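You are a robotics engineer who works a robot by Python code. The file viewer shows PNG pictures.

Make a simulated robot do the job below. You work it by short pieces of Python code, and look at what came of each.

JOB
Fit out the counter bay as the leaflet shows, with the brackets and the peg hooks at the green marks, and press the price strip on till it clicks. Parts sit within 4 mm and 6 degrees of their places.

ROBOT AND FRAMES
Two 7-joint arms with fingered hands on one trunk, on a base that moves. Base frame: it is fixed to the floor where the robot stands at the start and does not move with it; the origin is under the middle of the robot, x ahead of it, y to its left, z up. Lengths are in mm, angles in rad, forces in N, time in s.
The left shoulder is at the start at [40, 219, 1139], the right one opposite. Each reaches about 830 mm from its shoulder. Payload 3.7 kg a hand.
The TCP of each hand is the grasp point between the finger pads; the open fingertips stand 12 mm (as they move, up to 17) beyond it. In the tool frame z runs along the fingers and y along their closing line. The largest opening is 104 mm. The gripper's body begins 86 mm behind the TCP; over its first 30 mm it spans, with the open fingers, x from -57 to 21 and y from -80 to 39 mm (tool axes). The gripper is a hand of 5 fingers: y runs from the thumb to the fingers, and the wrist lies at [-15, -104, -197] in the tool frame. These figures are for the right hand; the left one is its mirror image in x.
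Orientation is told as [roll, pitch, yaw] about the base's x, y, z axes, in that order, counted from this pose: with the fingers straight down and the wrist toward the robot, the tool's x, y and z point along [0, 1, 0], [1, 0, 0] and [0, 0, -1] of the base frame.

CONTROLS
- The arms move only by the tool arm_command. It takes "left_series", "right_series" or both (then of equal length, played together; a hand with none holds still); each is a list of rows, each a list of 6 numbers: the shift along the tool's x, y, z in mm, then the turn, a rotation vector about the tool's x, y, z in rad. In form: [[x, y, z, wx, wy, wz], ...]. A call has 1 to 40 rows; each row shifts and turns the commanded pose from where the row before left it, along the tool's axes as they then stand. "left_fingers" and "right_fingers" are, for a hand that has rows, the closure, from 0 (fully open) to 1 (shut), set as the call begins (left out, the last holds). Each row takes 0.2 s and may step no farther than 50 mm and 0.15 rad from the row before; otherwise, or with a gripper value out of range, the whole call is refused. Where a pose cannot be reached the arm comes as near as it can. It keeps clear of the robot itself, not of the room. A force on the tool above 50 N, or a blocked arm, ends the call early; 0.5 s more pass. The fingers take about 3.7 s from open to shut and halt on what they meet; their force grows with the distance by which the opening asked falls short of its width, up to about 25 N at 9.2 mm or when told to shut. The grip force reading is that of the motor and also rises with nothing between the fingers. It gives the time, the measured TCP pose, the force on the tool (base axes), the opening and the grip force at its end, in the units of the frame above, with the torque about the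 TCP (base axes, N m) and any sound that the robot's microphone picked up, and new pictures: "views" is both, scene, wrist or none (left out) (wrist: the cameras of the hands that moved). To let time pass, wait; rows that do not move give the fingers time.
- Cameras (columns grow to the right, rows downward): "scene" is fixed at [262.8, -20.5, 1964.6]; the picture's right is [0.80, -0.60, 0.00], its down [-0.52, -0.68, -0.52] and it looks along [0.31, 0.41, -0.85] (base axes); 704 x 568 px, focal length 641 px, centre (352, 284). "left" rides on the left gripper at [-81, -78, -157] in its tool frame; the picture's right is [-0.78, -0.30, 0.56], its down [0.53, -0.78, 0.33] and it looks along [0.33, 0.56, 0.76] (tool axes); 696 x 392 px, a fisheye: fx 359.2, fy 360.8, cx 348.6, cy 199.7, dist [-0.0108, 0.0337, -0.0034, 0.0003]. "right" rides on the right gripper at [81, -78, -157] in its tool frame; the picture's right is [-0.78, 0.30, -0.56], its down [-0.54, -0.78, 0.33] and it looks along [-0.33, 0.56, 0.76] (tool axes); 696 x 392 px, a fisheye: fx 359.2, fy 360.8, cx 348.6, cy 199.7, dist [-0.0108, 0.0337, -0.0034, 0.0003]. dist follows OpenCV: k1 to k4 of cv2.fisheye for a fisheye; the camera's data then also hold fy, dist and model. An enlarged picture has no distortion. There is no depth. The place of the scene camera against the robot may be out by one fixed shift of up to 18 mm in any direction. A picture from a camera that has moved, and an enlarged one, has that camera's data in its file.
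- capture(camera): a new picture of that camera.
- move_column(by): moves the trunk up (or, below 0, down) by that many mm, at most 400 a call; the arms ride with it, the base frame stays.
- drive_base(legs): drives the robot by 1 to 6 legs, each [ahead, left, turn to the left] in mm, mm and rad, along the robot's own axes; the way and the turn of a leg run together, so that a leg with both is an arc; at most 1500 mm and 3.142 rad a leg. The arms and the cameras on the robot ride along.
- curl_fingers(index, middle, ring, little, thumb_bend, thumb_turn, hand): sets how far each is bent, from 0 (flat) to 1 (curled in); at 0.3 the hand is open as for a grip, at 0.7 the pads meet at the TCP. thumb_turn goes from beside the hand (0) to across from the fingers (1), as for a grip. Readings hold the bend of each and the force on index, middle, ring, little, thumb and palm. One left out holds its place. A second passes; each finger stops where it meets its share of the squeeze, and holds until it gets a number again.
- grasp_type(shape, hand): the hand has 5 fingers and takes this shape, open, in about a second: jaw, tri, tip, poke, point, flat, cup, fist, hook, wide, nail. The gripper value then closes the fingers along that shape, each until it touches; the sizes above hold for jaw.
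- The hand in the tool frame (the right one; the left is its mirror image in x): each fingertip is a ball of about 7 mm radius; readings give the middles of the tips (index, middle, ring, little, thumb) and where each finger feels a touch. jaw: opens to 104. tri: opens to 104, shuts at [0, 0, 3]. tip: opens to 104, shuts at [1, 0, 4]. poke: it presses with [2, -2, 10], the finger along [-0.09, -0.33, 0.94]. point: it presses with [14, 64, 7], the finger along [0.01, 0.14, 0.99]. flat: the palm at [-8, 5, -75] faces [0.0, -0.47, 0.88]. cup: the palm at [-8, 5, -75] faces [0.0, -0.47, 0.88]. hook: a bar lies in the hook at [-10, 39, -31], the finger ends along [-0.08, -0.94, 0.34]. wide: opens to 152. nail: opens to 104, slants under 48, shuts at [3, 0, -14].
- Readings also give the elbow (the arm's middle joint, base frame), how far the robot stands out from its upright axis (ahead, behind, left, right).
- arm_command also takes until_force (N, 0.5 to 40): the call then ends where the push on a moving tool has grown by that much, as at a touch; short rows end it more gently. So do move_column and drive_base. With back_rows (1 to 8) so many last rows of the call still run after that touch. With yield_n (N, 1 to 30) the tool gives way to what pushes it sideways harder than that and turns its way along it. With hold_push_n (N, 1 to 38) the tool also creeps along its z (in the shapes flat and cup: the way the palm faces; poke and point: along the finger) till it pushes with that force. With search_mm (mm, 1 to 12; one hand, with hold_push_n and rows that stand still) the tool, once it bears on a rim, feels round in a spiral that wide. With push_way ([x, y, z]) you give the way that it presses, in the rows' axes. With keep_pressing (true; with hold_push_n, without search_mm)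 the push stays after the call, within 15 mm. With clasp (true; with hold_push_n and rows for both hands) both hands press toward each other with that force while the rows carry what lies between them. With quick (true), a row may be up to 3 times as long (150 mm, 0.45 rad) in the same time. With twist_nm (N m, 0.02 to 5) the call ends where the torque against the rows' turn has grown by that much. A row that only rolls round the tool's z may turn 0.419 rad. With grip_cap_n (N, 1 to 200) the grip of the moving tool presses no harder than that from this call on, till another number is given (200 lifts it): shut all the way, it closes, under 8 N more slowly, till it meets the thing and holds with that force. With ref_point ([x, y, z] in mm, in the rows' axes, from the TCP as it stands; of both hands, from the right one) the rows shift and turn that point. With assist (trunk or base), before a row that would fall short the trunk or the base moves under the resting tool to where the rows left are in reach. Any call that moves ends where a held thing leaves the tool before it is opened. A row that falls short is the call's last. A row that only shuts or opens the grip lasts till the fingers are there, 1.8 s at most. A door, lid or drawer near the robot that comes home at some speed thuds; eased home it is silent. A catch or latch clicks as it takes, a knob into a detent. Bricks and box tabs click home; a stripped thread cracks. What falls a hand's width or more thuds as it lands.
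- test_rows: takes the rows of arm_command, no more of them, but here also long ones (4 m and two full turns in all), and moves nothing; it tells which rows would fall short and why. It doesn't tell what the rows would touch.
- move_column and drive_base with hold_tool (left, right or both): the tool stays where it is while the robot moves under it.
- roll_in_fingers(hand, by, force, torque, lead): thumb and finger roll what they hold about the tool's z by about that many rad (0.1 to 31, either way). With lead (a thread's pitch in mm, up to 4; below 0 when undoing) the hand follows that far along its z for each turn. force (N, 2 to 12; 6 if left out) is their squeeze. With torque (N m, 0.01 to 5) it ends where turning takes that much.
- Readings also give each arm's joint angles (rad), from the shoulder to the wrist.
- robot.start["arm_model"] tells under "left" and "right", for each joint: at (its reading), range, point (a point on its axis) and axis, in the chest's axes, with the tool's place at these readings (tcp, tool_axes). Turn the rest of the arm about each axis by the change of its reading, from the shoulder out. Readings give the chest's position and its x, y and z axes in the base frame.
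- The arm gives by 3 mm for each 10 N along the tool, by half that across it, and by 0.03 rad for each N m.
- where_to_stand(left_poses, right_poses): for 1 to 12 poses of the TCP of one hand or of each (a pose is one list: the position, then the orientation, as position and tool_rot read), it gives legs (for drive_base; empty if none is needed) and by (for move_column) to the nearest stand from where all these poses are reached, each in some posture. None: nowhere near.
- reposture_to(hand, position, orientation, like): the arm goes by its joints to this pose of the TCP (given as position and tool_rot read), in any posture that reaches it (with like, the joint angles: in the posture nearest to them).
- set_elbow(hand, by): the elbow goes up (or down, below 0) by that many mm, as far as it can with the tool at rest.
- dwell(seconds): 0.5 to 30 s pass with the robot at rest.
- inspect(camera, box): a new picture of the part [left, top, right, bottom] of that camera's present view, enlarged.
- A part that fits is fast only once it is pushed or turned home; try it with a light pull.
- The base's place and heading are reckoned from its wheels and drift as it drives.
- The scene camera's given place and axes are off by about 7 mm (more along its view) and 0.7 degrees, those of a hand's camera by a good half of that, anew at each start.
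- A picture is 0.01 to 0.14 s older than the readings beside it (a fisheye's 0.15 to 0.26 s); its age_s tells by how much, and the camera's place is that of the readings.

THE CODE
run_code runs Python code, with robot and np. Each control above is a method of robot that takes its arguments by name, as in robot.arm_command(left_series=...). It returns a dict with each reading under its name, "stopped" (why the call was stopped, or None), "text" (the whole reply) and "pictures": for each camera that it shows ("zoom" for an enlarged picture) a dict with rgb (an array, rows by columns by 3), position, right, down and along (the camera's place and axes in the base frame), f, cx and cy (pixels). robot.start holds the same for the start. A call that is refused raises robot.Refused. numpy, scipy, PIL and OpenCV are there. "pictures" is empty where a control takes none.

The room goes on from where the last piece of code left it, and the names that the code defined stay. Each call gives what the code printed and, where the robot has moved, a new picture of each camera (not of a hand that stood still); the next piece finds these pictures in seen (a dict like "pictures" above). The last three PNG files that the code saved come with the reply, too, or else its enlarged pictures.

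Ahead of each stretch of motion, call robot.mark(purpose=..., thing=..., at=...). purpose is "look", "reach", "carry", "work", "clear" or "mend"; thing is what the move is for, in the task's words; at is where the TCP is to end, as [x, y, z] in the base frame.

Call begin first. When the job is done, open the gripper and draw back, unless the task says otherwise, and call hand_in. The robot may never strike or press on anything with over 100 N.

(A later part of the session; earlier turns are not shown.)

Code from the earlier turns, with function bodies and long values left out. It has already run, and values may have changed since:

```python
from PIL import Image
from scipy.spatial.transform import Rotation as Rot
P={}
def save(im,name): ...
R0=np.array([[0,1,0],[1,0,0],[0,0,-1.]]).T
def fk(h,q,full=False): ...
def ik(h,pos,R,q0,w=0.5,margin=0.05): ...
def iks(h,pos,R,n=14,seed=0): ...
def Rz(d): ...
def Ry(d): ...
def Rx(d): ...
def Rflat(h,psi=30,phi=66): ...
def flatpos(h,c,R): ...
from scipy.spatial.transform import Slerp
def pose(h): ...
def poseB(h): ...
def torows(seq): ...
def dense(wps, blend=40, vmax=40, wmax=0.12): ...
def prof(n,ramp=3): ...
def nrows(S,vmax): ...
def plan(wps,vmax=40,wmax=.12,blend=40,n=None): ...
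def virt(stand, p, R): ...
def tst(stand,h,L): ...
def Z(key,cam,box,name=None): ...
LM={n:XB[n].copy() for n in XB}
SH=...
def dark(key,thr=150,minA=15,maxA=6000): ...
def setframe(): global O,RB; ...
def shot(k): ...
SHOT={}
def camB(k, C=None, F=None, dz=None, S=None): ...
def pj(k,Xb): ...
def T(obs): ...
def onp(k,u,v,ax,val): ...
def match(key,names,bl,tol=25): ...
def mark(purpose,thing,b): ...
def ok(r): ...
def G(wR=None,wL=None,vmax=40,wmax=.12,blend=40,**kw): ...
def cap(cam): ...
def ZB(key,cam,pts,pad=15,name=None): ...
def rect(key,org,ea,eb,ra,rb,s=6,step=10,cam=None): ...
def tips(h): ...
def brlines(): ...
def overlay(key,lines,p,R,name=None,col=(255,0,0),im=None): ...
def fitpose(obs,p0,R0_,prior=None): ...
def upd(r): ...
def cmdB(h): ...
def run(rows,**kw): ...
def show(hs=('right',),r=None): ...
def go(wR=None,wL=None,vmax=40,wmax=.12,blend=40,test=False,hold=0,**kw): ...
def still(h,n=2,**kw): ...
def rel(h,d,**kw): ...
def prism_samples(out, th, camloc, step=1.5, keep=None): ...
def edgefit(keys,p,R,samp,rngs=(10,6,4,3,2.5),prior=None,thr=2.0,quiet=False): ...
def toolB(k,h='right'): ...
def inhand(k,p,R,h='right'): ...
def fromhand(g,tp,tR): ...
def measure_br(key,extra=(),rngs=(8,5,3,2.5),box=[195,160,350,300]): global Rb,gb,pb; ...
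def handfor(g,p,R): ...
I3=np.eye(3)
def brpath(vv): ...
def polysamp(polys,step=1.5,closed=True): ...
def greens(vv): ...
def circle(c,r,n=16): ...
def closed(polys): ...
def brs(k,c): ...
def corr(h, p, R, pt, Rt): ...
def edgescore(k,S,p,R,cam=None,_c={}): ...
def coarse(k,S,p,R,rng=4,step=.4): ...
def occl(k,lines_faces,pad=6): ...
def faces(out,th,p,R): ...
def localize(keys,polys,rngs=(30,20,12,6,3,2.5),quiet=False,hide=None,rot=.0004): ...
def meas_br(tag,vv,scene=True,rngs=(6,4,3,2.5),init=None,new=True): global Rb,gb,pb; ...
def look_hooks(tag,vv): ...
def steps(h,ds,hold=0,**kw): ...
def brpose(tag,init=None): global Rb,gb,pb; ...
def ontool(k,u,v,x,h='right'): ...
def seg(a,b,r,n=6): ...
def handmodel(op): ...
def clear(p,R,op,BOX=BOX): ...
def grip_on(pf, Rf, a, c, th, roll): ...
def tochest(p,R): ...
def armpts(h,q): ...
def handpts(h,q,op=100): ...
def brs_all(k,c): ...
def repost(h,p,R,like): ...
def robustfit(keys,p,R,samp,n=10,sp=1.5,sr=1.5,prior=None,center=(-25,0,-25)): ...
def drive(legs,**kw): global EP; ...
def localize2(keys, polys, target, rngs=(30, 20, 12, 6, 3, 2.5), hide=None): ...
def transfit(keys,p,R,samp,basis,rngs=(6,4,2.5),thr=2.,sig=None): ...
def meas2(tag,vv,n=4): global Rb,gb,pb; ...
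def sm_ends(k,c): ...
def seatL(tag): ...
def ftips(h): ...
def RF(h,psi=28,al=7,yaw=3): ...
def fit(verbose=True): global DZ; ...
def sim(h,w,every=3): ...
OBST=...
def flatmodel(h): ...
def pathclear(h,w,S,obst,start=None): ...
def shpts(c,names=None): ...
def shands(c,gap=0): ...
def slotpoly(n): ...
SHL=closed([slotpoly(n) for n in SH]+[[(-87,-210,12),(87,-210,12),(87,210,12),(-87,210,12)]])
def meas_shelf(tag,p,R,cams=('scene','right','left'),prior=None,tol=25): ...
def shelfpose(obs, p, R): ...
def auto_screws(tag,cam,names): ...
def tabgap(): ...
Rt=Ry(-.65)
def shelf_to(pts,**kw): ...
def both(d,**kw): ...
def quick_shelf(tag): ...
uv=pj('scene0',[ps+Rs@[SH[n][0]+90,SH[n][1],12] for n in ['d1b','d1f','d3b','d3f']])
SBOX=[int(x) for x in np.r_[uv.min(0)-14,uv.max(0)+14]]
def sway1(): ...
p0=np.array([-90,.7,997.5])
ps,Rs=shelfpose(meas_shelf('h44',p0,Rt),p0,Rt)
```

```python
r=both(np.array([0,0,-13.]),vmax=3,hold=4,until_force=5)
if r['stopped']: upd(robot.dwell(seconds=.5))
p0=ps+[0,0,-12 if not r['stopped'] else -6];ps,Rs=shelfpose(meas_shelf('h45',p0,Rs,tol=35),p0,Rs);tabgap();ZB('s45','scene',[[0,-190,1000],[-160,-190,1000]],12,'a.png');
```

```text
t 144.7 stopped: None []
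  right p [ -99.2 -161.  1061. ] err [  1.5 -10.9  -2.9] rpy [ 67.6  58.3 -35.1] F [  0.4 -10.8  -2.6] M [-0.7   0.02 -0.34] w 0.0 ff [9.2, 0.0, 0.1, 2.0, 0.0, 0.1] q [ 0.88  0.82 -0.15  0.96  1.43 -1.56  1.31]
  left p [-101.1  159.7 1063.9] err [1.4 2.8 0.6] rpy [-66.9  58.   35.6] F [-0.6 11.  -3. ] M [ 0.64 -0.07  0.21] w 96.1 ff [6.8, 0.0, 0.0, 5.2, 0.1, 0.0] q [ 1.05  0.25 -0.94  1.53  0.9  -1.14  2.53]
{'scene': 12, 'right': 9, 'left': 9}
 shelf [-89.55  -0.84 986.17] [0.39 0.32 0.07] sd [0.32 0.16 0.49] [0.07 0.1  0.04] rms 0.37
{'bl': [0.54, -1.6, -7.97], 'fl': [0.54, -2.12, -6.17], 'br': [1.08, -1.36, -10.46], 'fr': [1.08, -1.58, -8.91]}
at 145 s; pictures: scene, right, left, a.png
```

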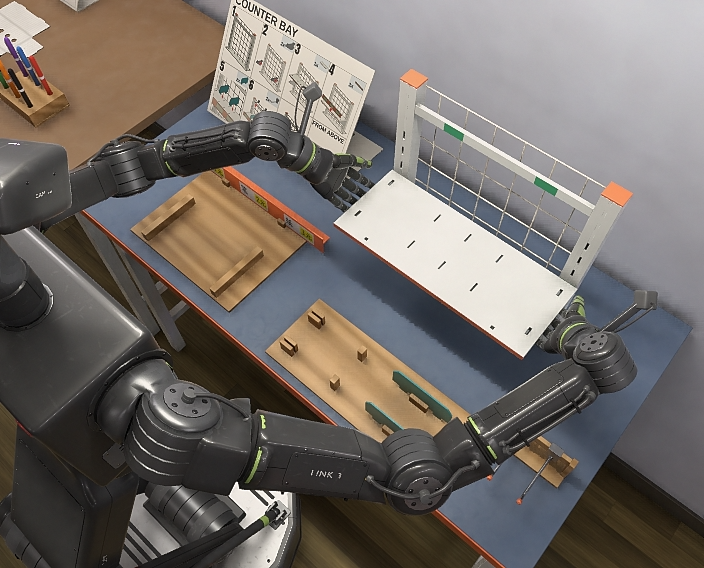

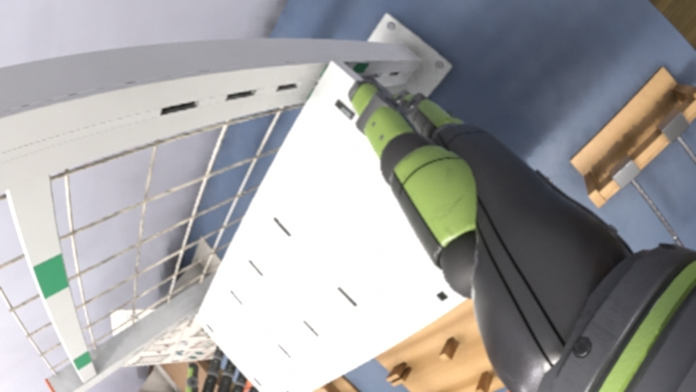

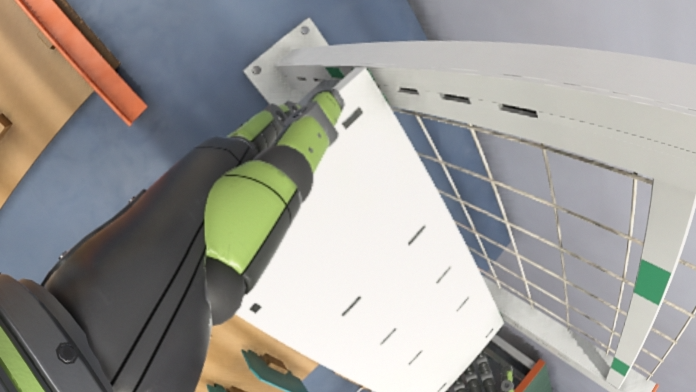

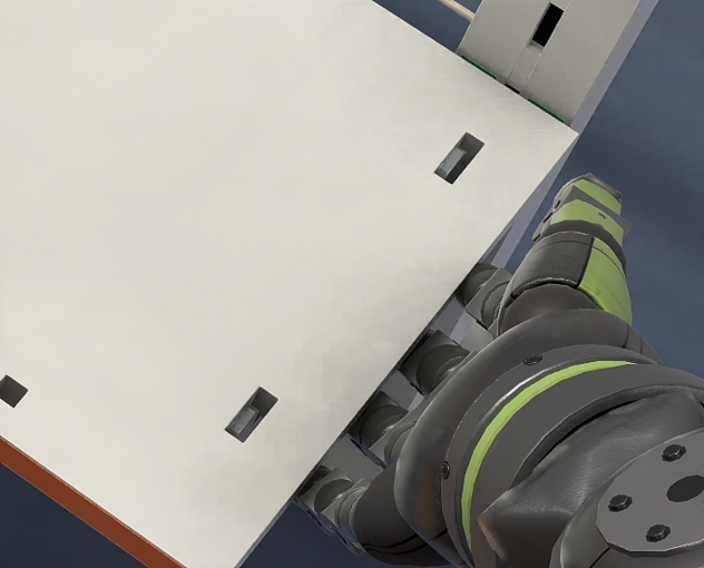

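```python
(pr,R_r),(pl,R_l)=cmdB('right'),cmdB('left')
r=G([(pr+[0,-3,-4],R_r)],[(pl+[0,4.5,-5.5],R_l)],vmax=2.5,hold=1,until_force=9)
mark('clear','shelf',pr+[0,-35,0])
(pr,R_r),(pl,R_l)=cmdB('right'),cmdB('left')
r=G([(pr+[0,-12,-2],R_r),(pr+[0,-32,-2],R_r)],[(pl+[0,12,-2],R_l),(pl+[0,32,-2],R_l)],vmax=5,hold=4)
p0=np.array([-90,0,983.5]);ps,Rs=shelfpose(meas_shelf('h46',p0,Rt),p0,Rt);tabgap();print([SHOT[shot(k)].round(3) for k in ['h46r','h46l']])
ZB('s46','scene',[[0,-190,1000],[-160,-190,1000]],12,'a.png');ZB('l46','left',[[0,190,1000],[-175,190,1000],[0,190,920]],12,'b.png');ZB('r46','right',[[0,-190,1000],[-175,-190,1000],[0,-190,920]],12,'c.png');
```

```text
t 146.6 stopped: None []
  right p [ -99.8 -160.7 1057.9] err [ 1.  -7.6 -2. ] rpy [ 68.1  58.3 -34.6] F [-1.2 -8.1 -0.5] M [-0.58 -0.02 -0.4 ] w 95.9 ff [7.8, 0.0, 0.1, 0.9, 0.0, 0.0] q [ 0.88  0.82 -0.14  0.95  1.43 -1.56  1.3 ]
  left p [-101.4  161.8 1059.9] err [1.1 0.4 2.1] rpy [-67.6  57.9  35.1] F [-0.3  7.9  0.6] M [ 0.56 -0.11  0.27] w 96.1 ff [6.6, 0.0, 0.0, 2.8, 0.0, 0.0] q [ 1.03  0.26 -0.94  1.53  0.9  -1.13  2.52]
t 150.4 stopped: None []
  right p [-101.2 -186.  1055.9] err [-0.4 -0.9 -2. ] rpy [ 70.1  59.1 -32. ] F [-0.1  0.2  0.2] M [-0.01  0.    0.04] w 0.0 ff [0.1, 0.1, 0.1, 0.0, 0.0, 0.0] q [ 0.97  0.82 -0.16  0.76  1.42 -1.6   1.17]
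  left p [-103.8  191.4 1058.3] err [-1.3 -2.   2.5] rpy [-69.6  58.8  32.6] F [ 0.1 -0.1  0. ] M [-0.02  0.05  0.01] w 96.1 ff [0.1, 0.0, 0.1, 0.0, 0.0, 0.1] q [ 1.    0.34 -0.9   1.58  0.96 -1.11  2.47]
{'scene': 12, 'right': 9, 'left': 9}
 shelf [-89.81   1.28 983.21] [-0.01 -0.68  0.12] sd [0.31 0.16 0.49] [0.06 0.1  0.04] rms 0.51
{'bl': [0.1, 0.58, -11.21], 'fl': [0.1, -0.03, -11.15], 'br': [0.98, 0.81, -11.04], 'fr': [0.99, 0.5, -11.23]}
[array([-1.277, -0.375,  0.168,  0.   ,  0.001,  0.001]), array([-0.425, -0.337,  1.55 ,  0.002, -0.001,  0.003])]
at 150 s; pictures: scene, right, left, a.png, b.png, c.png
```

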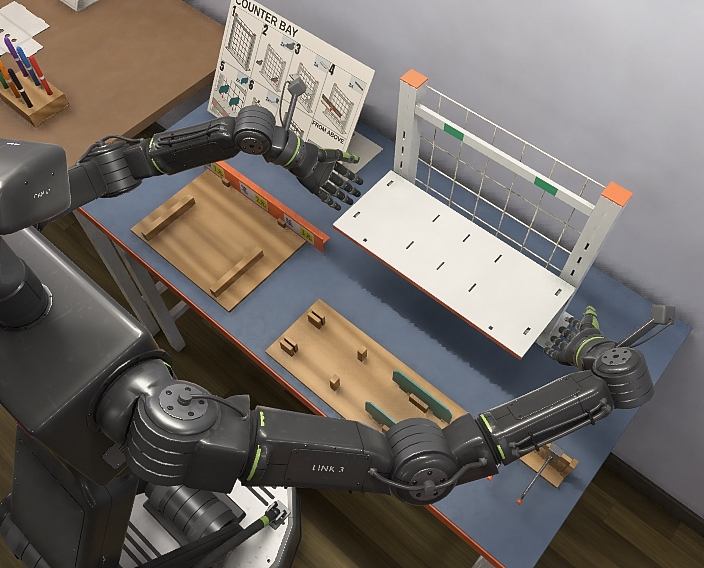

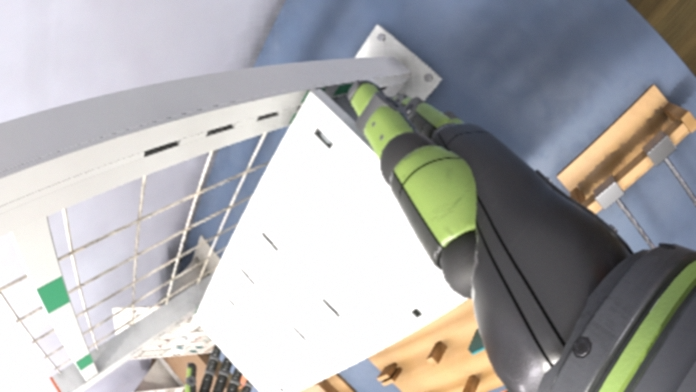

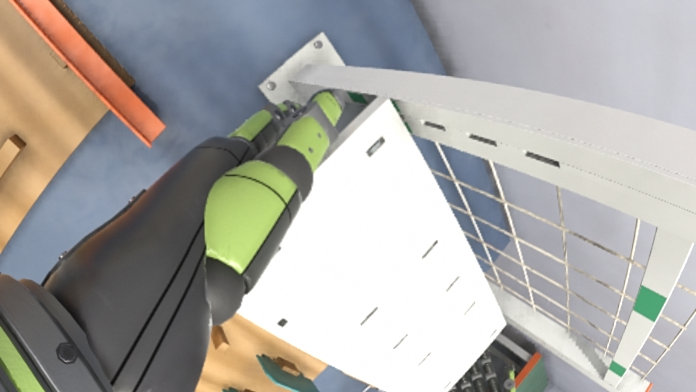

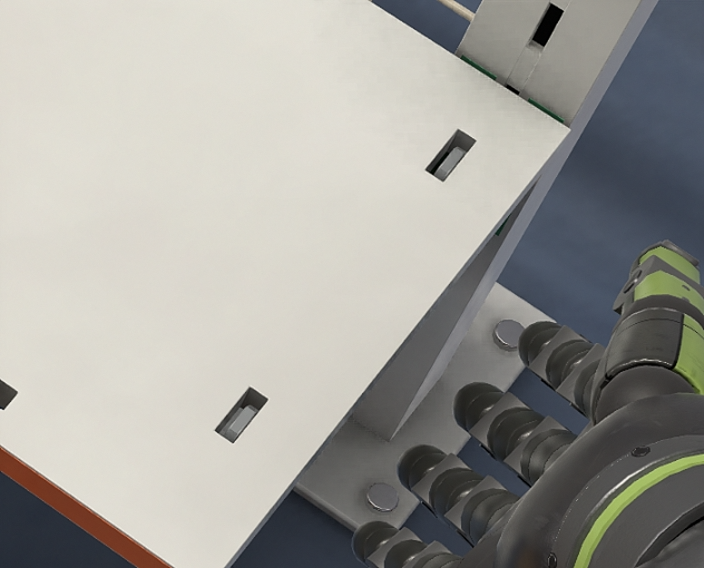

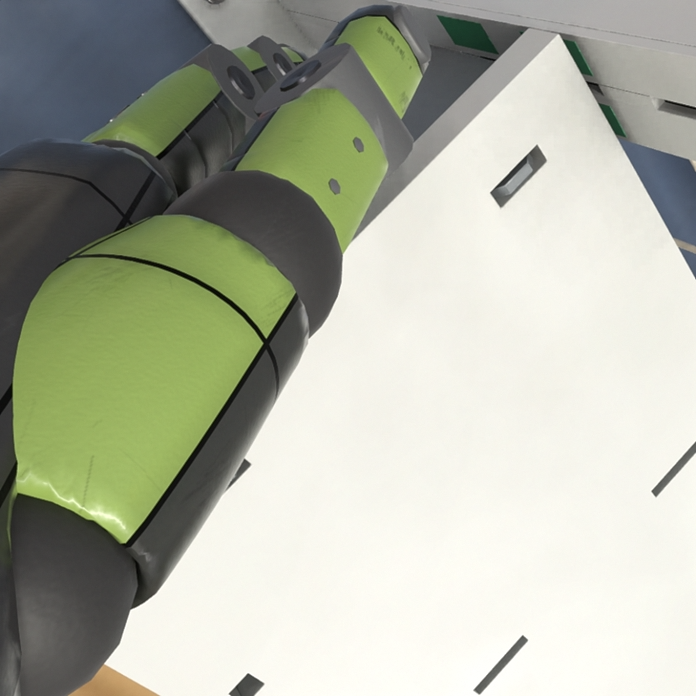

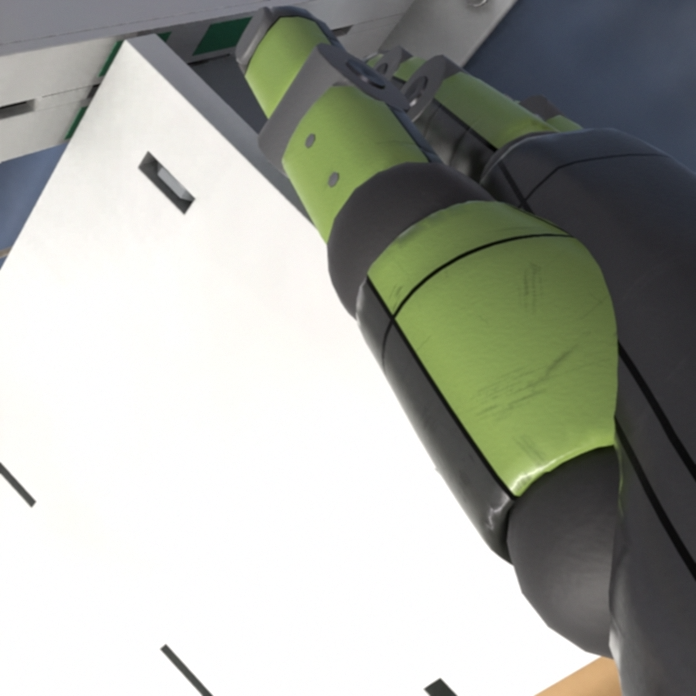

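```python
PS,RS=ps.copy(),Rs.copy()
for n,(u,v) in SH.items(): LM['T'+n]=PS+RS@[u+90,v,12]
TN=['T'+n for n in SH if n[0] in 'dp']
ZB('l47','left',[[-155,265,865],[-120,265,805],[-120,420,805],[-155,420,865]],10,'a.png')
ZB('s47','scene',[[-155,265,865],[-120,265,805],[-120,360,805],[-155,360,865]],25,'b.png')
save(np.hstack([rect(k,[0,270,0],[1,0,0],[0,0,1],[-160,-115],[800,868],s=10,step=5) for k in ['s47','r_sh']]+[rect('l1_st',[0,690,0],[1,0,0],[0,0,1],[-160,-115],[800,868],s=10,step=5)]),'c.png')
```

```text
at 150 s; pictures: a.png, b.png, c.png
```

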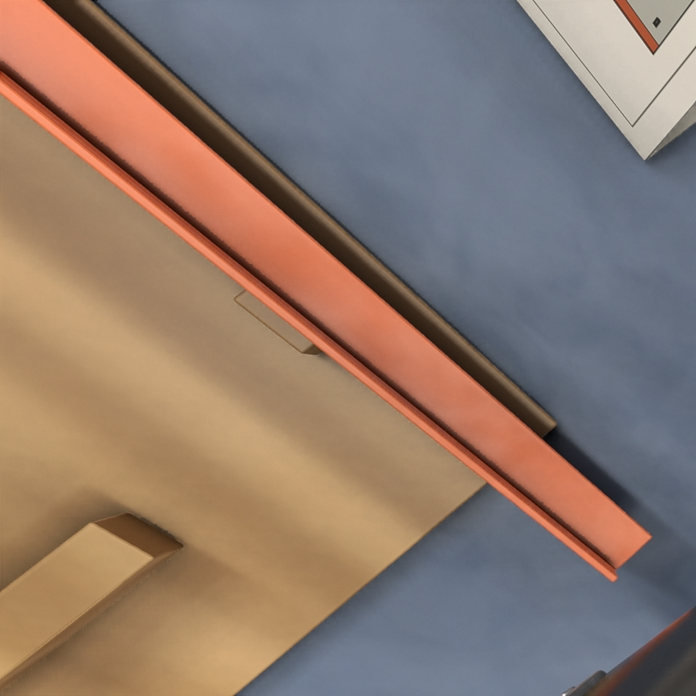

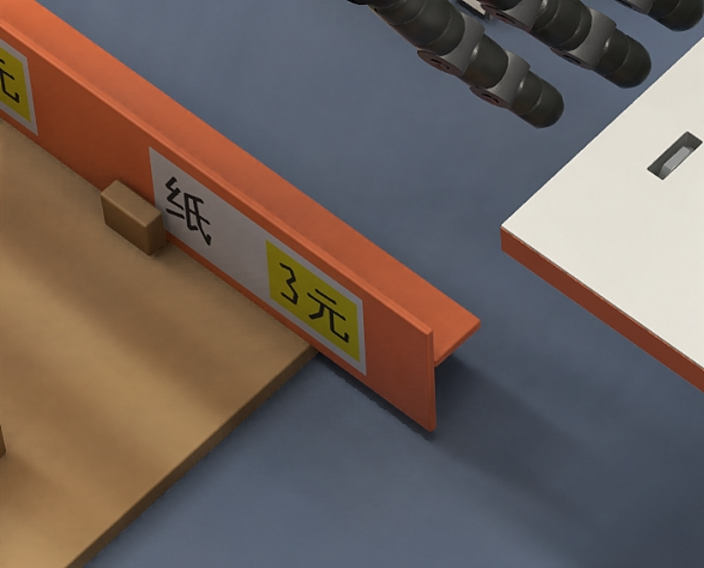

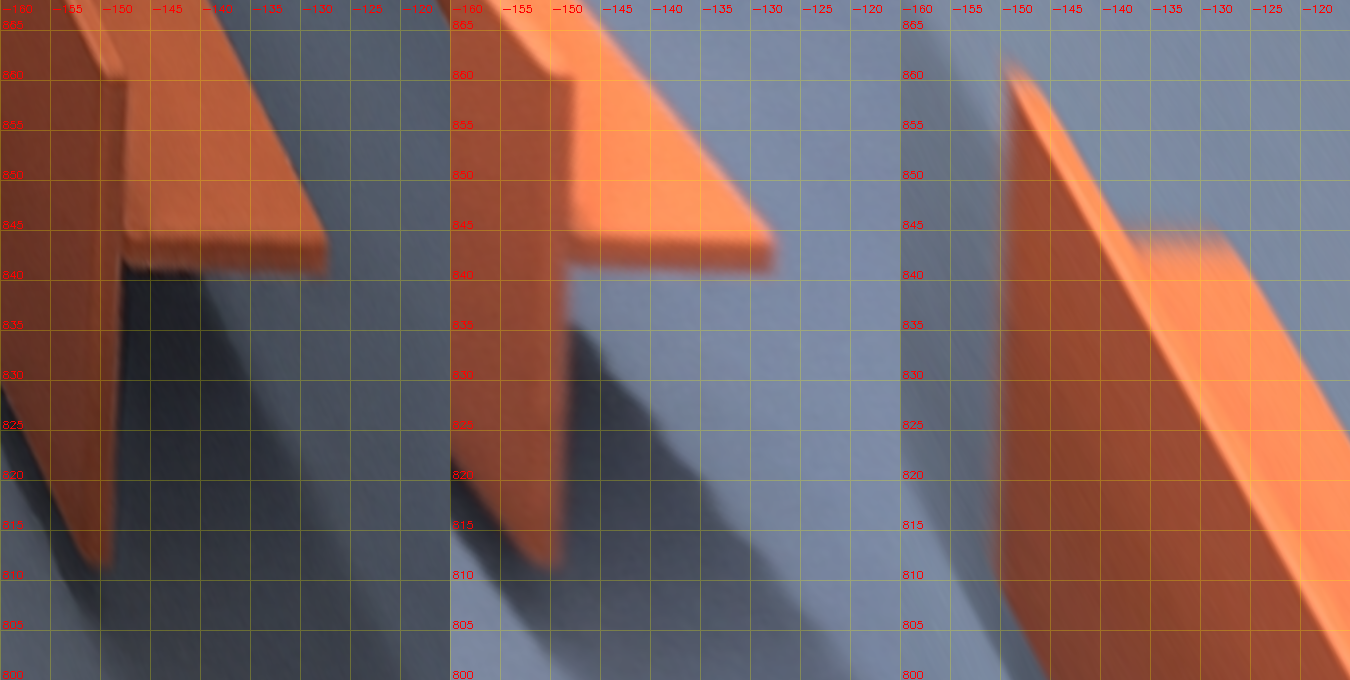

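```python
Rst0=Ry(1.8);pst0=np.array([-147.4,480,859.4])   # origin: top of the web, middle of its thickness
ims=[]
for k in ['s_sh','r1_st','l1_sh']:
    ims.append(rect(k,pst0+Rst0@[-1.2,0,0],[0,-1,0],Rst0[:,2],[-215,215],[-55,5],s=3.2,step=20))
save(np.vstack(ims),'a.png')
print(T([('s47',428,333),('r_sh',517,254),('l47',613,581)]),T([('s47',481,321),('r_sh',556,261),('l47',651,537)]))
Rsp=Ry(-6)@R0
(pr,R_r),(pl,R_l)=cmdB('right'),cmdB('left')
def mid(Ra,Rb,t): return Slerp([0,1],Rot.from_matrix([Ra,Rb]))(t).as_matrix()
wr=[(pr+[-50,-5,65],R_r),([-270,-60,1120],mid(R_r,Rsp,.45)),([-265,230,1050],Rsp),([-190,340,965],Rsp)]
wl=[(pl+[-50,25,55],R_l),([-200,380,1100],mid(R_l,Rsp,.45)),([-200,560,1030],Rsp),([-190,620,965],Rsp)]
OB2={k:OBST[k] for k in ['upL','upR','strip','brL','brR']};OB2['shelf']=([-178,-210,982],[-3,212,997])
print(pathclear('right',wr,flatmodel('right'),OB2),pathclear('left',wl,flatmodel('left'),OB2))
def sth(c,R=Rsp): return (np.array(c,float)+[0,-140,0],R),(np.array(c,float)+[0,140,0],R)
seq=[sth(x) for x in [[-148,480,855],[-155,480,900],[-200,430,1050],[-190,0,1050],[-178,0,1000]]]
r=robot.test_rows(right_series=torows([cmdB('right')]+[(np.array(a,float),b) for a,b in wr]+[s[0] for s in seq]),left_series=torows([cmdB('left')]+[(np.array(a,float),b) for a,b in wl]+[s[1] for s in seq]));print([l for l in r['text'].split('\n') if 'fingertips' not in l])
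go(wr,wl,test=2)
```

```text
(array([-148.841,  270.472,  860.302]), array([0.027, 0.225, 0.237])) (array([-127.047,  270.509,  843.125]), array([0.403, 0.262, 0.152]))
{'upR': 53, 'brL': 59, 'brR': 31, 'shelf': 14} {'upL': 59, 'brL': 38, 'shelf': 23}
['every row is in reach']
25 rows: ['every row is in reach']
at 150 s; pictures: scene, a.png
```

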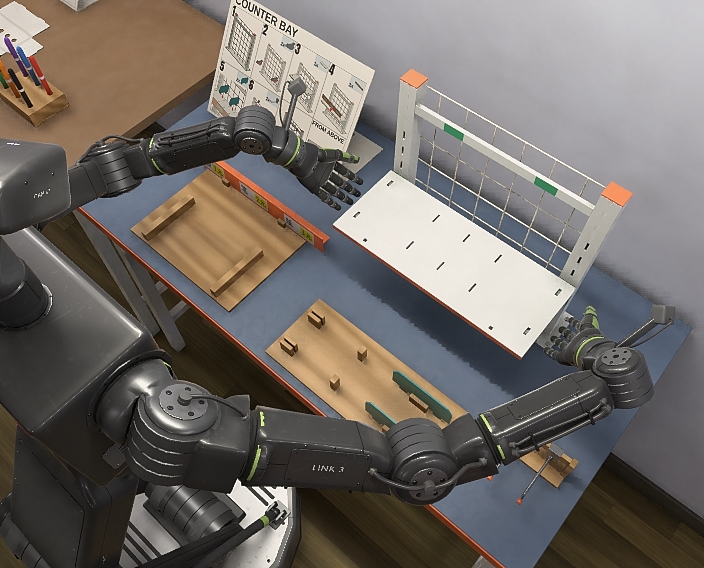

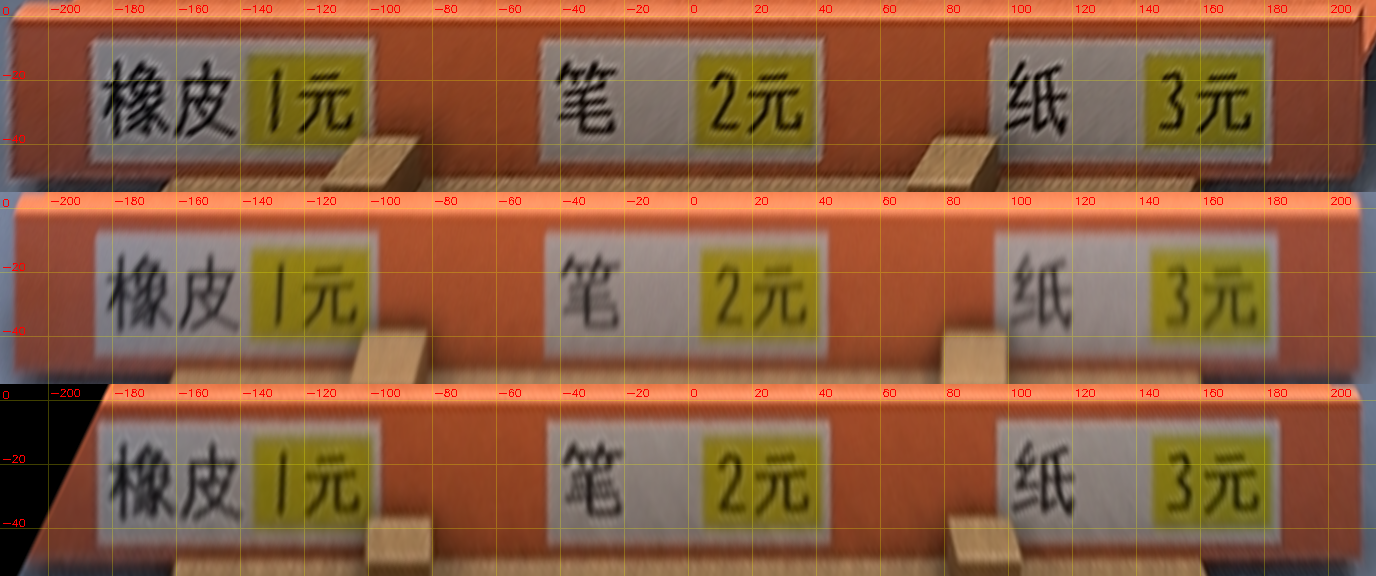

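```python
mark('reach','price strip',[-148,340,855])
wr[-1]=([-165,340,950],Rsp);wl[-1]=([-165,620,950],Rsp)
r=G(wr,wl)
for h in ['right','left']: r=upd(robot.grasp_type(shape='jaw',hand=h))
a=sth([-148,480,885])
r=G([a[0]],[a[1]],vmax=6,hold=3,right_fingers=0.87,left_fingers=0.87);tips('right');tips('left')
def lab(vc): return [(-1.3,vc-44,-6),(-1.3,vc+44,-6),(-1.3,vc+44,-44),(-1.3,vc-44,-44)]
STP=[lab(0),lab(140.6),lab(-140.6),[(-1.2,-210,0),(-1.2,210,0),(-1.2,210,-50),(-1.2,-210,-50)]]
STL=closed(STP)+[np.array([(1.2,-210,0),(1.2,-210,-17),(21.2,-210,-17),(21.2,210,-17),(1.2,210,-17),(1.2,210,0)])]
pst=np.array([-148,480.3,860]);Rst=Rst0
ZB('r48','right',[pst+[0,-140,0],pst+[0,50,0],pst+[0,50,-50],pst+[0,-140,-50]],15,'-');ZB('l48','left',[pst+[0,140,0],pst+[0,-50,0],pst+[0,-50,-50],pst+[0,140,-50]],15,'-')
save(np.hstack([overlay('l48',STL,pst,Rst),overlay('r48',STL,pst,Rst)]),'a.png')
```

```text
t 156.5 stopped: None []
  right p [-164.6  339.8  950. ] err [ 0.4 -0.2 -0. ] rpy [ 0.1 -6.   0. ] F [-1.1 -0.1  0.2] M [0.   0.01 0.03] w 0.0 ff [0.0, 0.1, 0.1, 0.0, 0.0, 0.0] q [ 1.28  0.05 -1.52  1.5   0.52 -1.48  1.47]
  left p [-165.2  621.5  951.6] err [-0.2  1.5  1.6] rpy [-0.3 -6.1  0. ] F [-0.3  0.6 -0.1] M [-0.02 -0.01  0.03] w 96.1 ff [0.0, 0.0, 0.0, 0.1, 0.1, 0.0] q [ 0.92  1.24 -1.07  1.81  0.89 -0.87  0.71]
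t 162.5 stopped: None []
  right p [-145.6  339.5  885.8] err [ 2.4 -0.5  0.8] rpy [ 0.1 -6.   0. ] F [-0.1  0.1 -0.1] M [-0.   -0.01 -0.01] w 13.8 ff [0.0, 0.0, 0.0, 0.0, 0.0, 0.0] q [ 1.19  0.02 -1.59  1.33  0.45 -1.33  1.48]
  left p [-149.3  618.4  888.1] err [-1.3 -1.6  3.1] rpy [-0.3 -6.1  0. ] F [-0.1  0.2  0.2] M [ 0.    0.   -0.02] w 13.2 ff [0.0, 0.1, 0.0, 0.1, 0.1, 0.1] q [ 0.85  1.14 -1.13  1.66  0.77 -0.74  0.75]
right [[7.1, 12.3, 3.9], [-10.9, 14.0, 3.9], [-27.9, 14.8, 0.3], [-41.9, 18.0, -11.8], [0.2, -15.2, 3.1]] [0.65, 0.65, 0.65, 0.64, 0.65, 1.0] 0.0 {}
left [[-5.3, 14.1, 3.7], [11.6, 14.6, 4.1], [27.4, 14.5, 0.4], [42.8, 16.9, -11.7], [0.5, -14.5, 3.1]] [0.65, 0.65, 0.65, 0.64, 0.65, 1.0] 0.1 {}
at 162 s; pictures: scene, right, left, a.png
```

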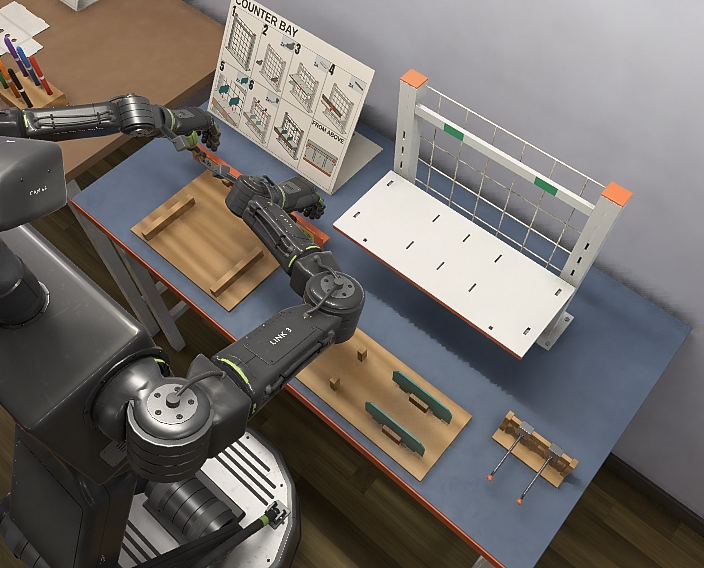

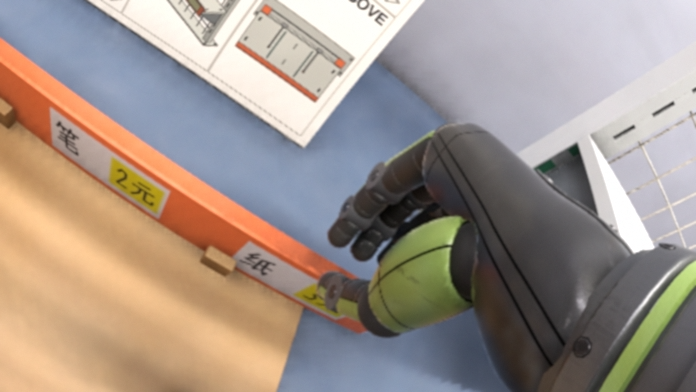

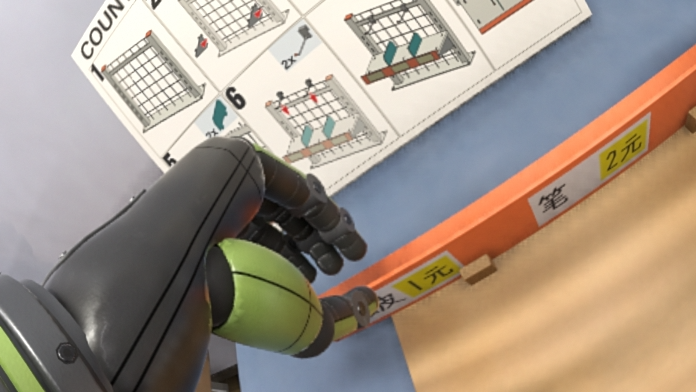

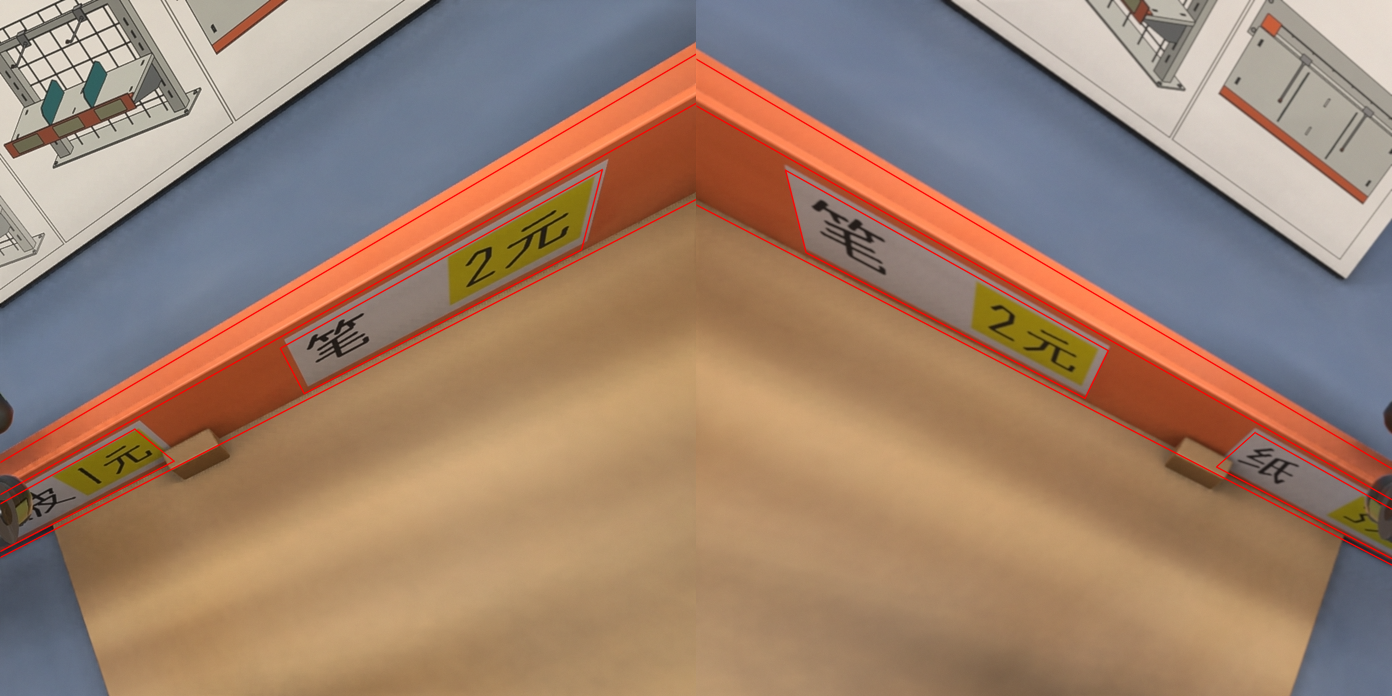

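```python
STS=np.vstack([polysamp([lab(0),lab(140.6),lab(-140.6)],step=2),polysamp([[(-1.2,-210,0),(-1.2,210,0)],[(21.2,-210,-17),(21.2,210,-17)]],step=6,closed=False)])
def sts(k,c): return STS
res={}
for k in ['r48','l48']:
    res[k]=robustfit([k],pst,Rst,sts,n=4,sp=1,sr=.3,center=(0,0,-20))
save(np.hstack([overlay(k,STL,*res[k]) for k in ['l48','r48']]),'a.png')
for k,h in [('r48','right'),('l48','left')]:
    print(h,'tcp in strip frame',((poseB(h)[0]-res[k][0])@res[k][1]).round(2))
```

```text
n [243] med 0.25 p [-146.87  480.66  860.6 ] rpy [0.49 2.27 0.34] sd [0.15 0.14 0.28] [0.21 0.1  0.1 ]
 n [252] med 0.26 p [-148.5   477.94  864.7 ] rpy [1.6  1.38 0.71] sd [0.18 0.16 0.34] [0.23 0.11 0.1 ]
right tcp in strip frame [  -0.54 -140.99   26.37]
left tcp in strip frame [  0.39 141.05  19.46]
at 162 s; pictures: a.png
```

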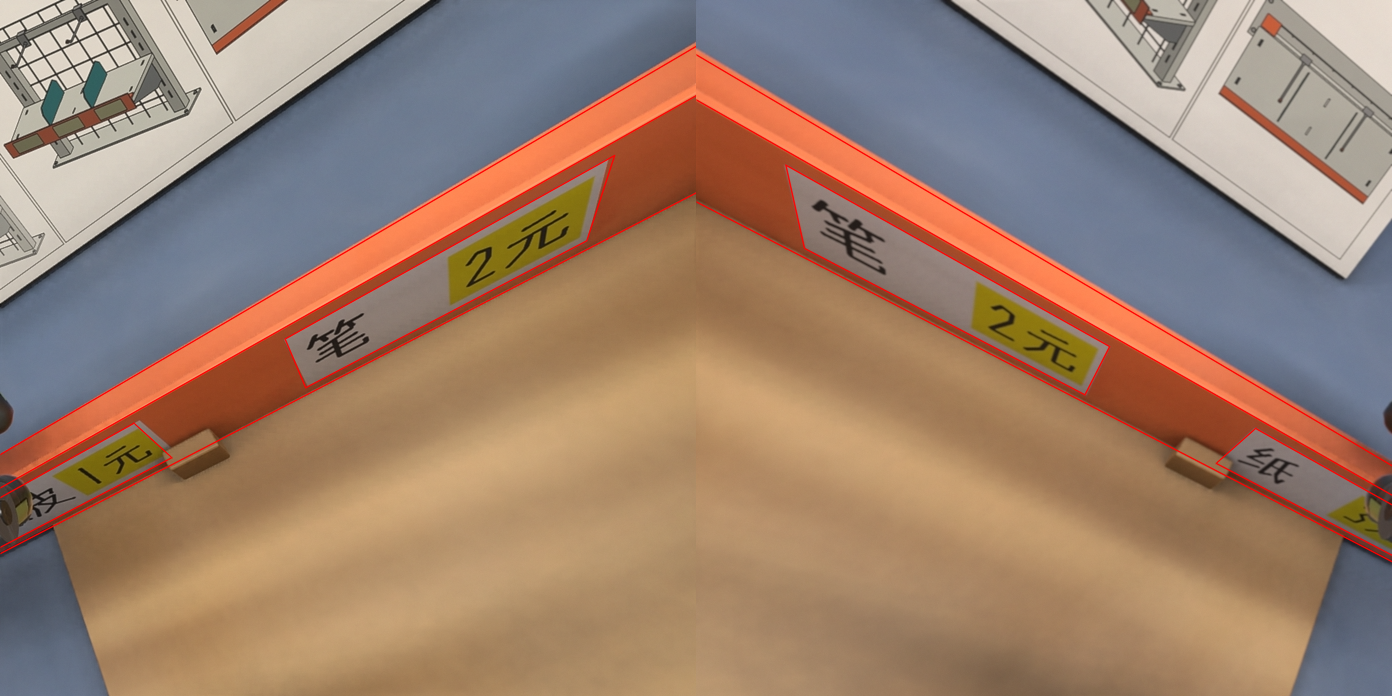

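```python
STS=np.vstack([polysamp([lab(0),lab(140.6),lab(-140.6)],step=1.5),polysamp([[(-1.2,-210,0),(-1.2,210,0)]],step=8,closed=False)])
rel_={}
for k,h in [('r48','right'),('l48','left')]:
    p=transfit([k],coarse(k,STS,pst,Rst),Rst,sts,I3,rngs=(8,5,3,2.5),sig=[3,3,3]);res[k]=(p,Rst);rel_[h]=poseB(h)[0]-p;print(h,p.round(2),rel_[h].round(2))
save(np.hstack([overlay(k,STL,*res[k]) for k in ['l48','r48']]),'a.png')
```

```text
right [-147.68  480.54  862.11] [   2.12 -141.08   23.66]
left [-146.69  477.89  861.16] [ -2.6  140.51  26.91]
at 162 s; pictures: a.png
```

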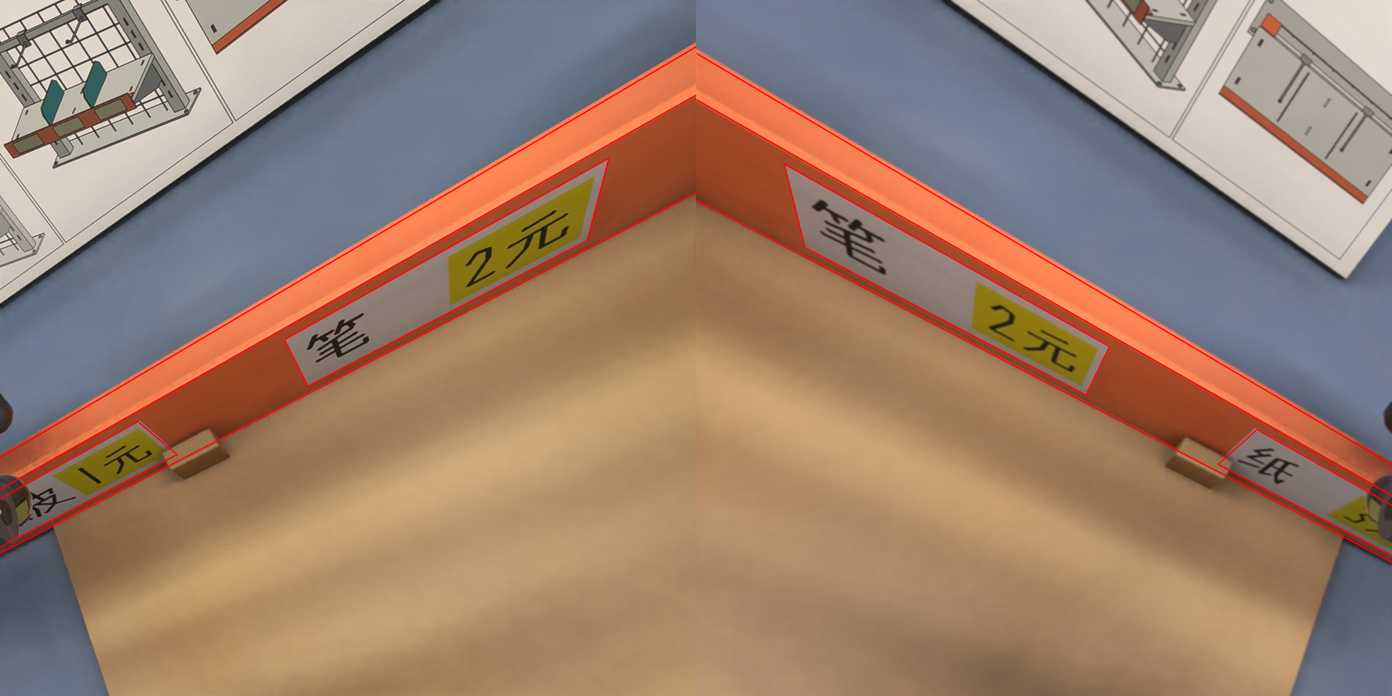

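```python
(pr,R_r),(pl,R_l)=cmdB('right'),cmdB('left')
r=G([(pr+[-1.7,0,-12],R_r),(pr+[-1.7,0,-29.3],R_r)],[(pl+[1.9,0,-13],R_l),(pl+[1.9,0,-31.7],R_l)],vmax=5,until_force=4)
if not r['stopped']:
    r=still(['right','left'],1,right_fingers=1.0,left_fingers=1.0,grip_cap_n=10);tips('right');tips('left')
Z('r49','right',[200,150,400,320],'a.png');Z('l49','left',[300,170,500,340],'b.png');
```

```text
t 164.6 stopped: None []
  right p [-147.4  340.7  857.6] err [2.3 0.7 1.9] rpy [ 0.1 -6.   0. ] F [-0.4  0.1  0.8] M [ 0.02 -0.    0.  ] w 13.8 ff [0.0, 0.0, 0.0, 0.0, 0.0, 0.1] q [ 1.14  0.01 -1.61  1.28  0.4  -1.28  1.49]
  left p [-147.   617.1  854.2] err [-0.9 -2.9  0.9] rpy [-0.3 -6.1  0. ] F [-0.5 -0.5  0.4] M [-0.01 -0.01  0.01] w 13.2 ff [0.1, 0.1, 0.0, 0.0, 0.0, 0.0] q [ 0.8   1.09 -1.14  1.6   0.72 -0.68  0.77]
t 166.1 stopped: None []
  right p [-148.4  339.6  857.6] err [ 1.3 -0.4  1.9] rpy [ 0.1 -6.2  0.2] F [0.4 0.1 0.1] M [-0.03  0.03  0.06] w 0.4 ff [3.1, 3.0, 2.7, 0.1, 8.5, 0.1] q [ 1.14  0.01 -1.61  1.28  0.4  -1.28  1.49]
  left p [-147.4  616.6  856.7] err [-1.3 -3.4  3.4] rpy [ 0.2 -5.8 -0.2] F [-0.2 -0.3  1.5] M [ 0.01  0.05 -0.14] w 0.0 ff [3.8, 4.3, 3.4, 0.0, 10.7, 0.0] q [ 0.81  1.09 -1.14  1.59  0.72 -0.69  0.76]
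right [[5.4, 4.7, 3.2], [-11.5, 5.2, 3.8], [-28.2, 4.9, 0.9], [-42.9, 2.6, -11.6], [-0.1, -7.8, 2.7]] [0.71, 0.7, 0.7, 0.71, 0.69, 1.0] 10.2 {'right_touch': [[6.4, -0.5, 2.4], [-11.9, 0.3, 2.5], [-27.3, -0.2, 0.2], None, [0.1, -2.2, 3.0]]}
left [[-6.1, 4.2, 3.2], [10.5, 6.2, 3.0], [28.0, 6.3, 1.2], [42.5, 3.4, -12.1], [0.2, -8.0, 3.7]] [0.71, 0.7, 0.7, 0.71, 0.7, 1.0] 10.6 {'left_touch': [[-6.6, -0.5, 3.2], [9.5, 1.4, 5.6], [27.8, 1.5, 0.6], None, [-0.2, -2.8, 3.6]]}
at 166 s; pictures: scene, right, left, a.png, b.png
```

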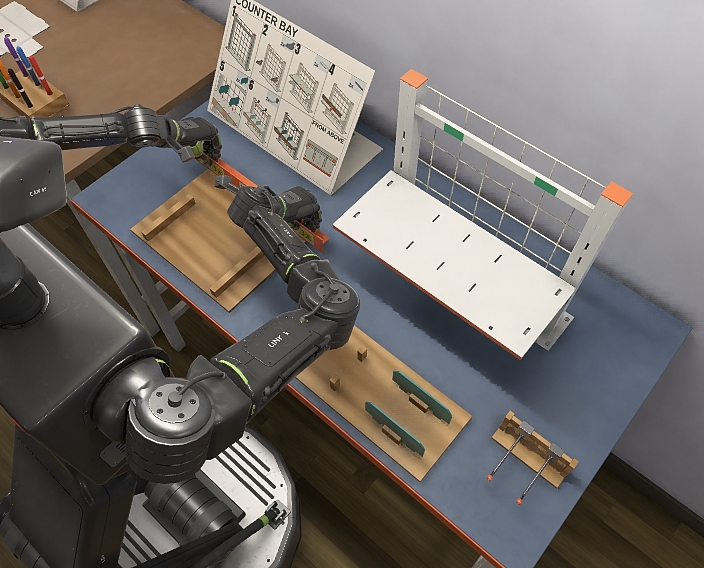

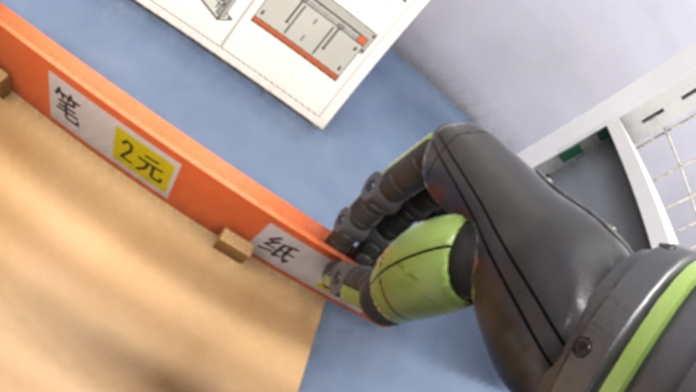

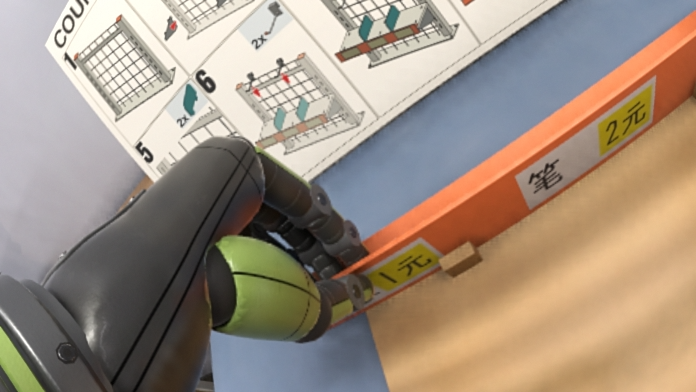

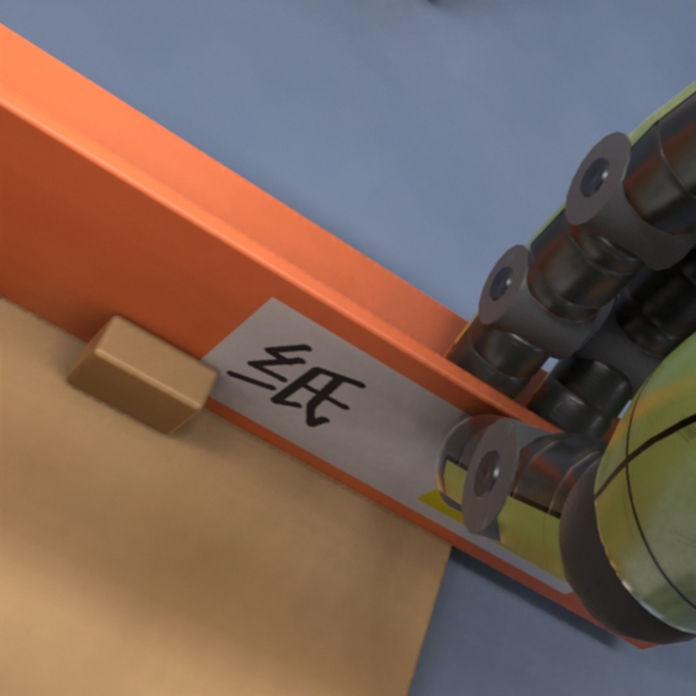

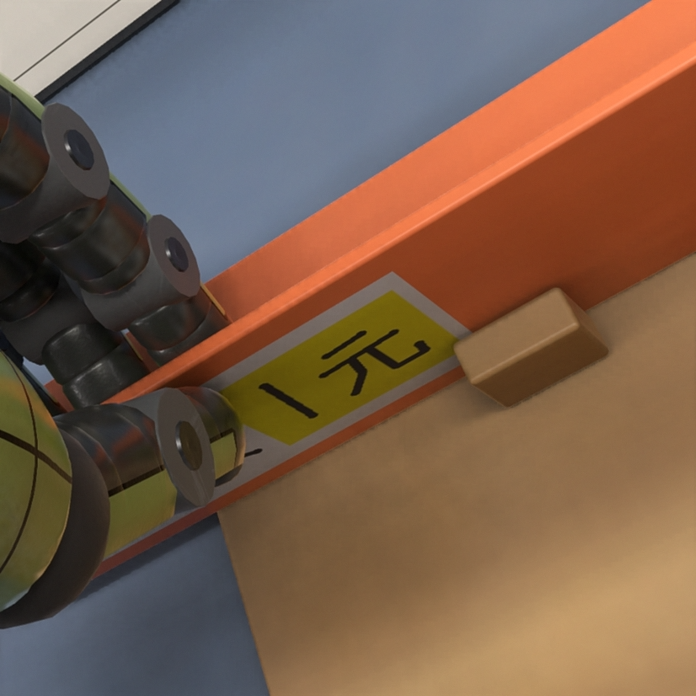

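```python
for h in ['right','left']: r=upd(robot.curl_fingers(hand=h,ring=0.6,little=0.6))
mark('carry','price strip',[-178,-139,1012])
r=both(np.array([0,0,24.]),vmax=4,hold=4);tips('right');tips('left')
def strip_pics(tag,p,R,scene=True):
    ZB(tag+'r','right',[p+R@q for q in [[0,-140,0],[0,50,0],[0,50,-50],[0,-140,-50]]],15,'-');ZB(tag+'l','left',[p+R@q for q in [[0,140,0],[0,-50,0],[0,-50,-50],[0,140,-50]]],15,'-')
    if scene: ZB(tag+'s','scene',[p+R@q for q in [[0,215,0],[0,-215,0],[0,-215,-50],[30,215,-20]]],8,'-')
def sts(k,c):
    cam=P[k]['cam'];return STS[STS[:,1]>-125] if cam=='right' else STS[STS[:,1]<125] if cam=='left' else STS
p0=pst+[0,0,24];strip_pics('t50',p0,Rst,False)
best=None
for a in [-12,-8,-4,0,4]:
    R_=Ry(a);p_=p0+[0,0,-9]+R_@[0,0,9];p_=coarse('t50r',sts('t50r',0),p_,R_,step=.8);p_,R_=edgefit(['t50r'],p_,R_,sts,rngs=(10,6,3),quiet=True,prior=lambda p,R:[R[0,1]*1000,R[2,1]*1000]*5)
    sc=edgescore('t50r',sts('t50r',0),p_,R_)
    if best is None or sc>best[0]: best=(sc,p_,R_)
_,pq,Rq=best;print(pq,Rot.from_matrix(Rq).as_euler('xyz',degrees=True))
save(np.hstack([overlay(k,STL,pq,Rq) for k in ['t50l','t50r']]),'a.png')
```

```text
t 170.7 stopped: None []
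  right p [-147.5  340.4  881.6] err [2.2 0.4 1.9] rpy [ 0.2 -6.1  0.1] F [ 0.   0.4 -0.6] M [-0.01  0.02 -0.01] w 0.0 ff [3.8, 3.8, 0.1, 0.0, 7.9, 0.0] q [ 1.17  0.02 -1.57  1.33  0.43 -1.33  1.47]
  left p [-146.7  617.9  880.1] err [-0.6 -2.1  2.8] rpy [-0.2 -5.8 -0.1] F [ 0.1 -0.2 -0.1] M [-0.05  0.06  0.01] w 0.0 ff [6.7, 2.5, 0.1, 0.0, 8.5, 0.0] q [ 0.84  1.12 -1.13  1.64  0.77 -0.74  0.74]
right [[5.9, 5.8, 4.3], [-11.9, 6.0, 4.2], [-28.0, 11.4, 1.4], [-43.2, 8.9, -12.3], [0.2, -7.7, 1.5]] [0.7, 0.7, 0.66, 0.7, 0.69, 1.0] 7.6 {'right_touch': [[5.7, 0.7, 3.2], [-12.4, 1.3, 4.6], None, None, [-0.1, -2.7, 2.6]]}
left [[-5.5, 7.1, 4.6], [11.0, 8.0, 3.7], [28.4, 19.4, 1.8], [41.0, 17.8, -11.8], [-0.5, -6.2, 2.7]] [0.7, 0.7, 0.6, 0.64, 0.7, 1.0] 9.0 {'left_touch': [[-7.4, 3.5, 4.2], [11.4, 1.6, 3.7], None, None, [0.1, -0.9, 3.8]]}
[-146.257  480.535  884.504] [ 0.013  1.851 -0.295]
at 171 s; pictures: scene, right, left, a.png
```

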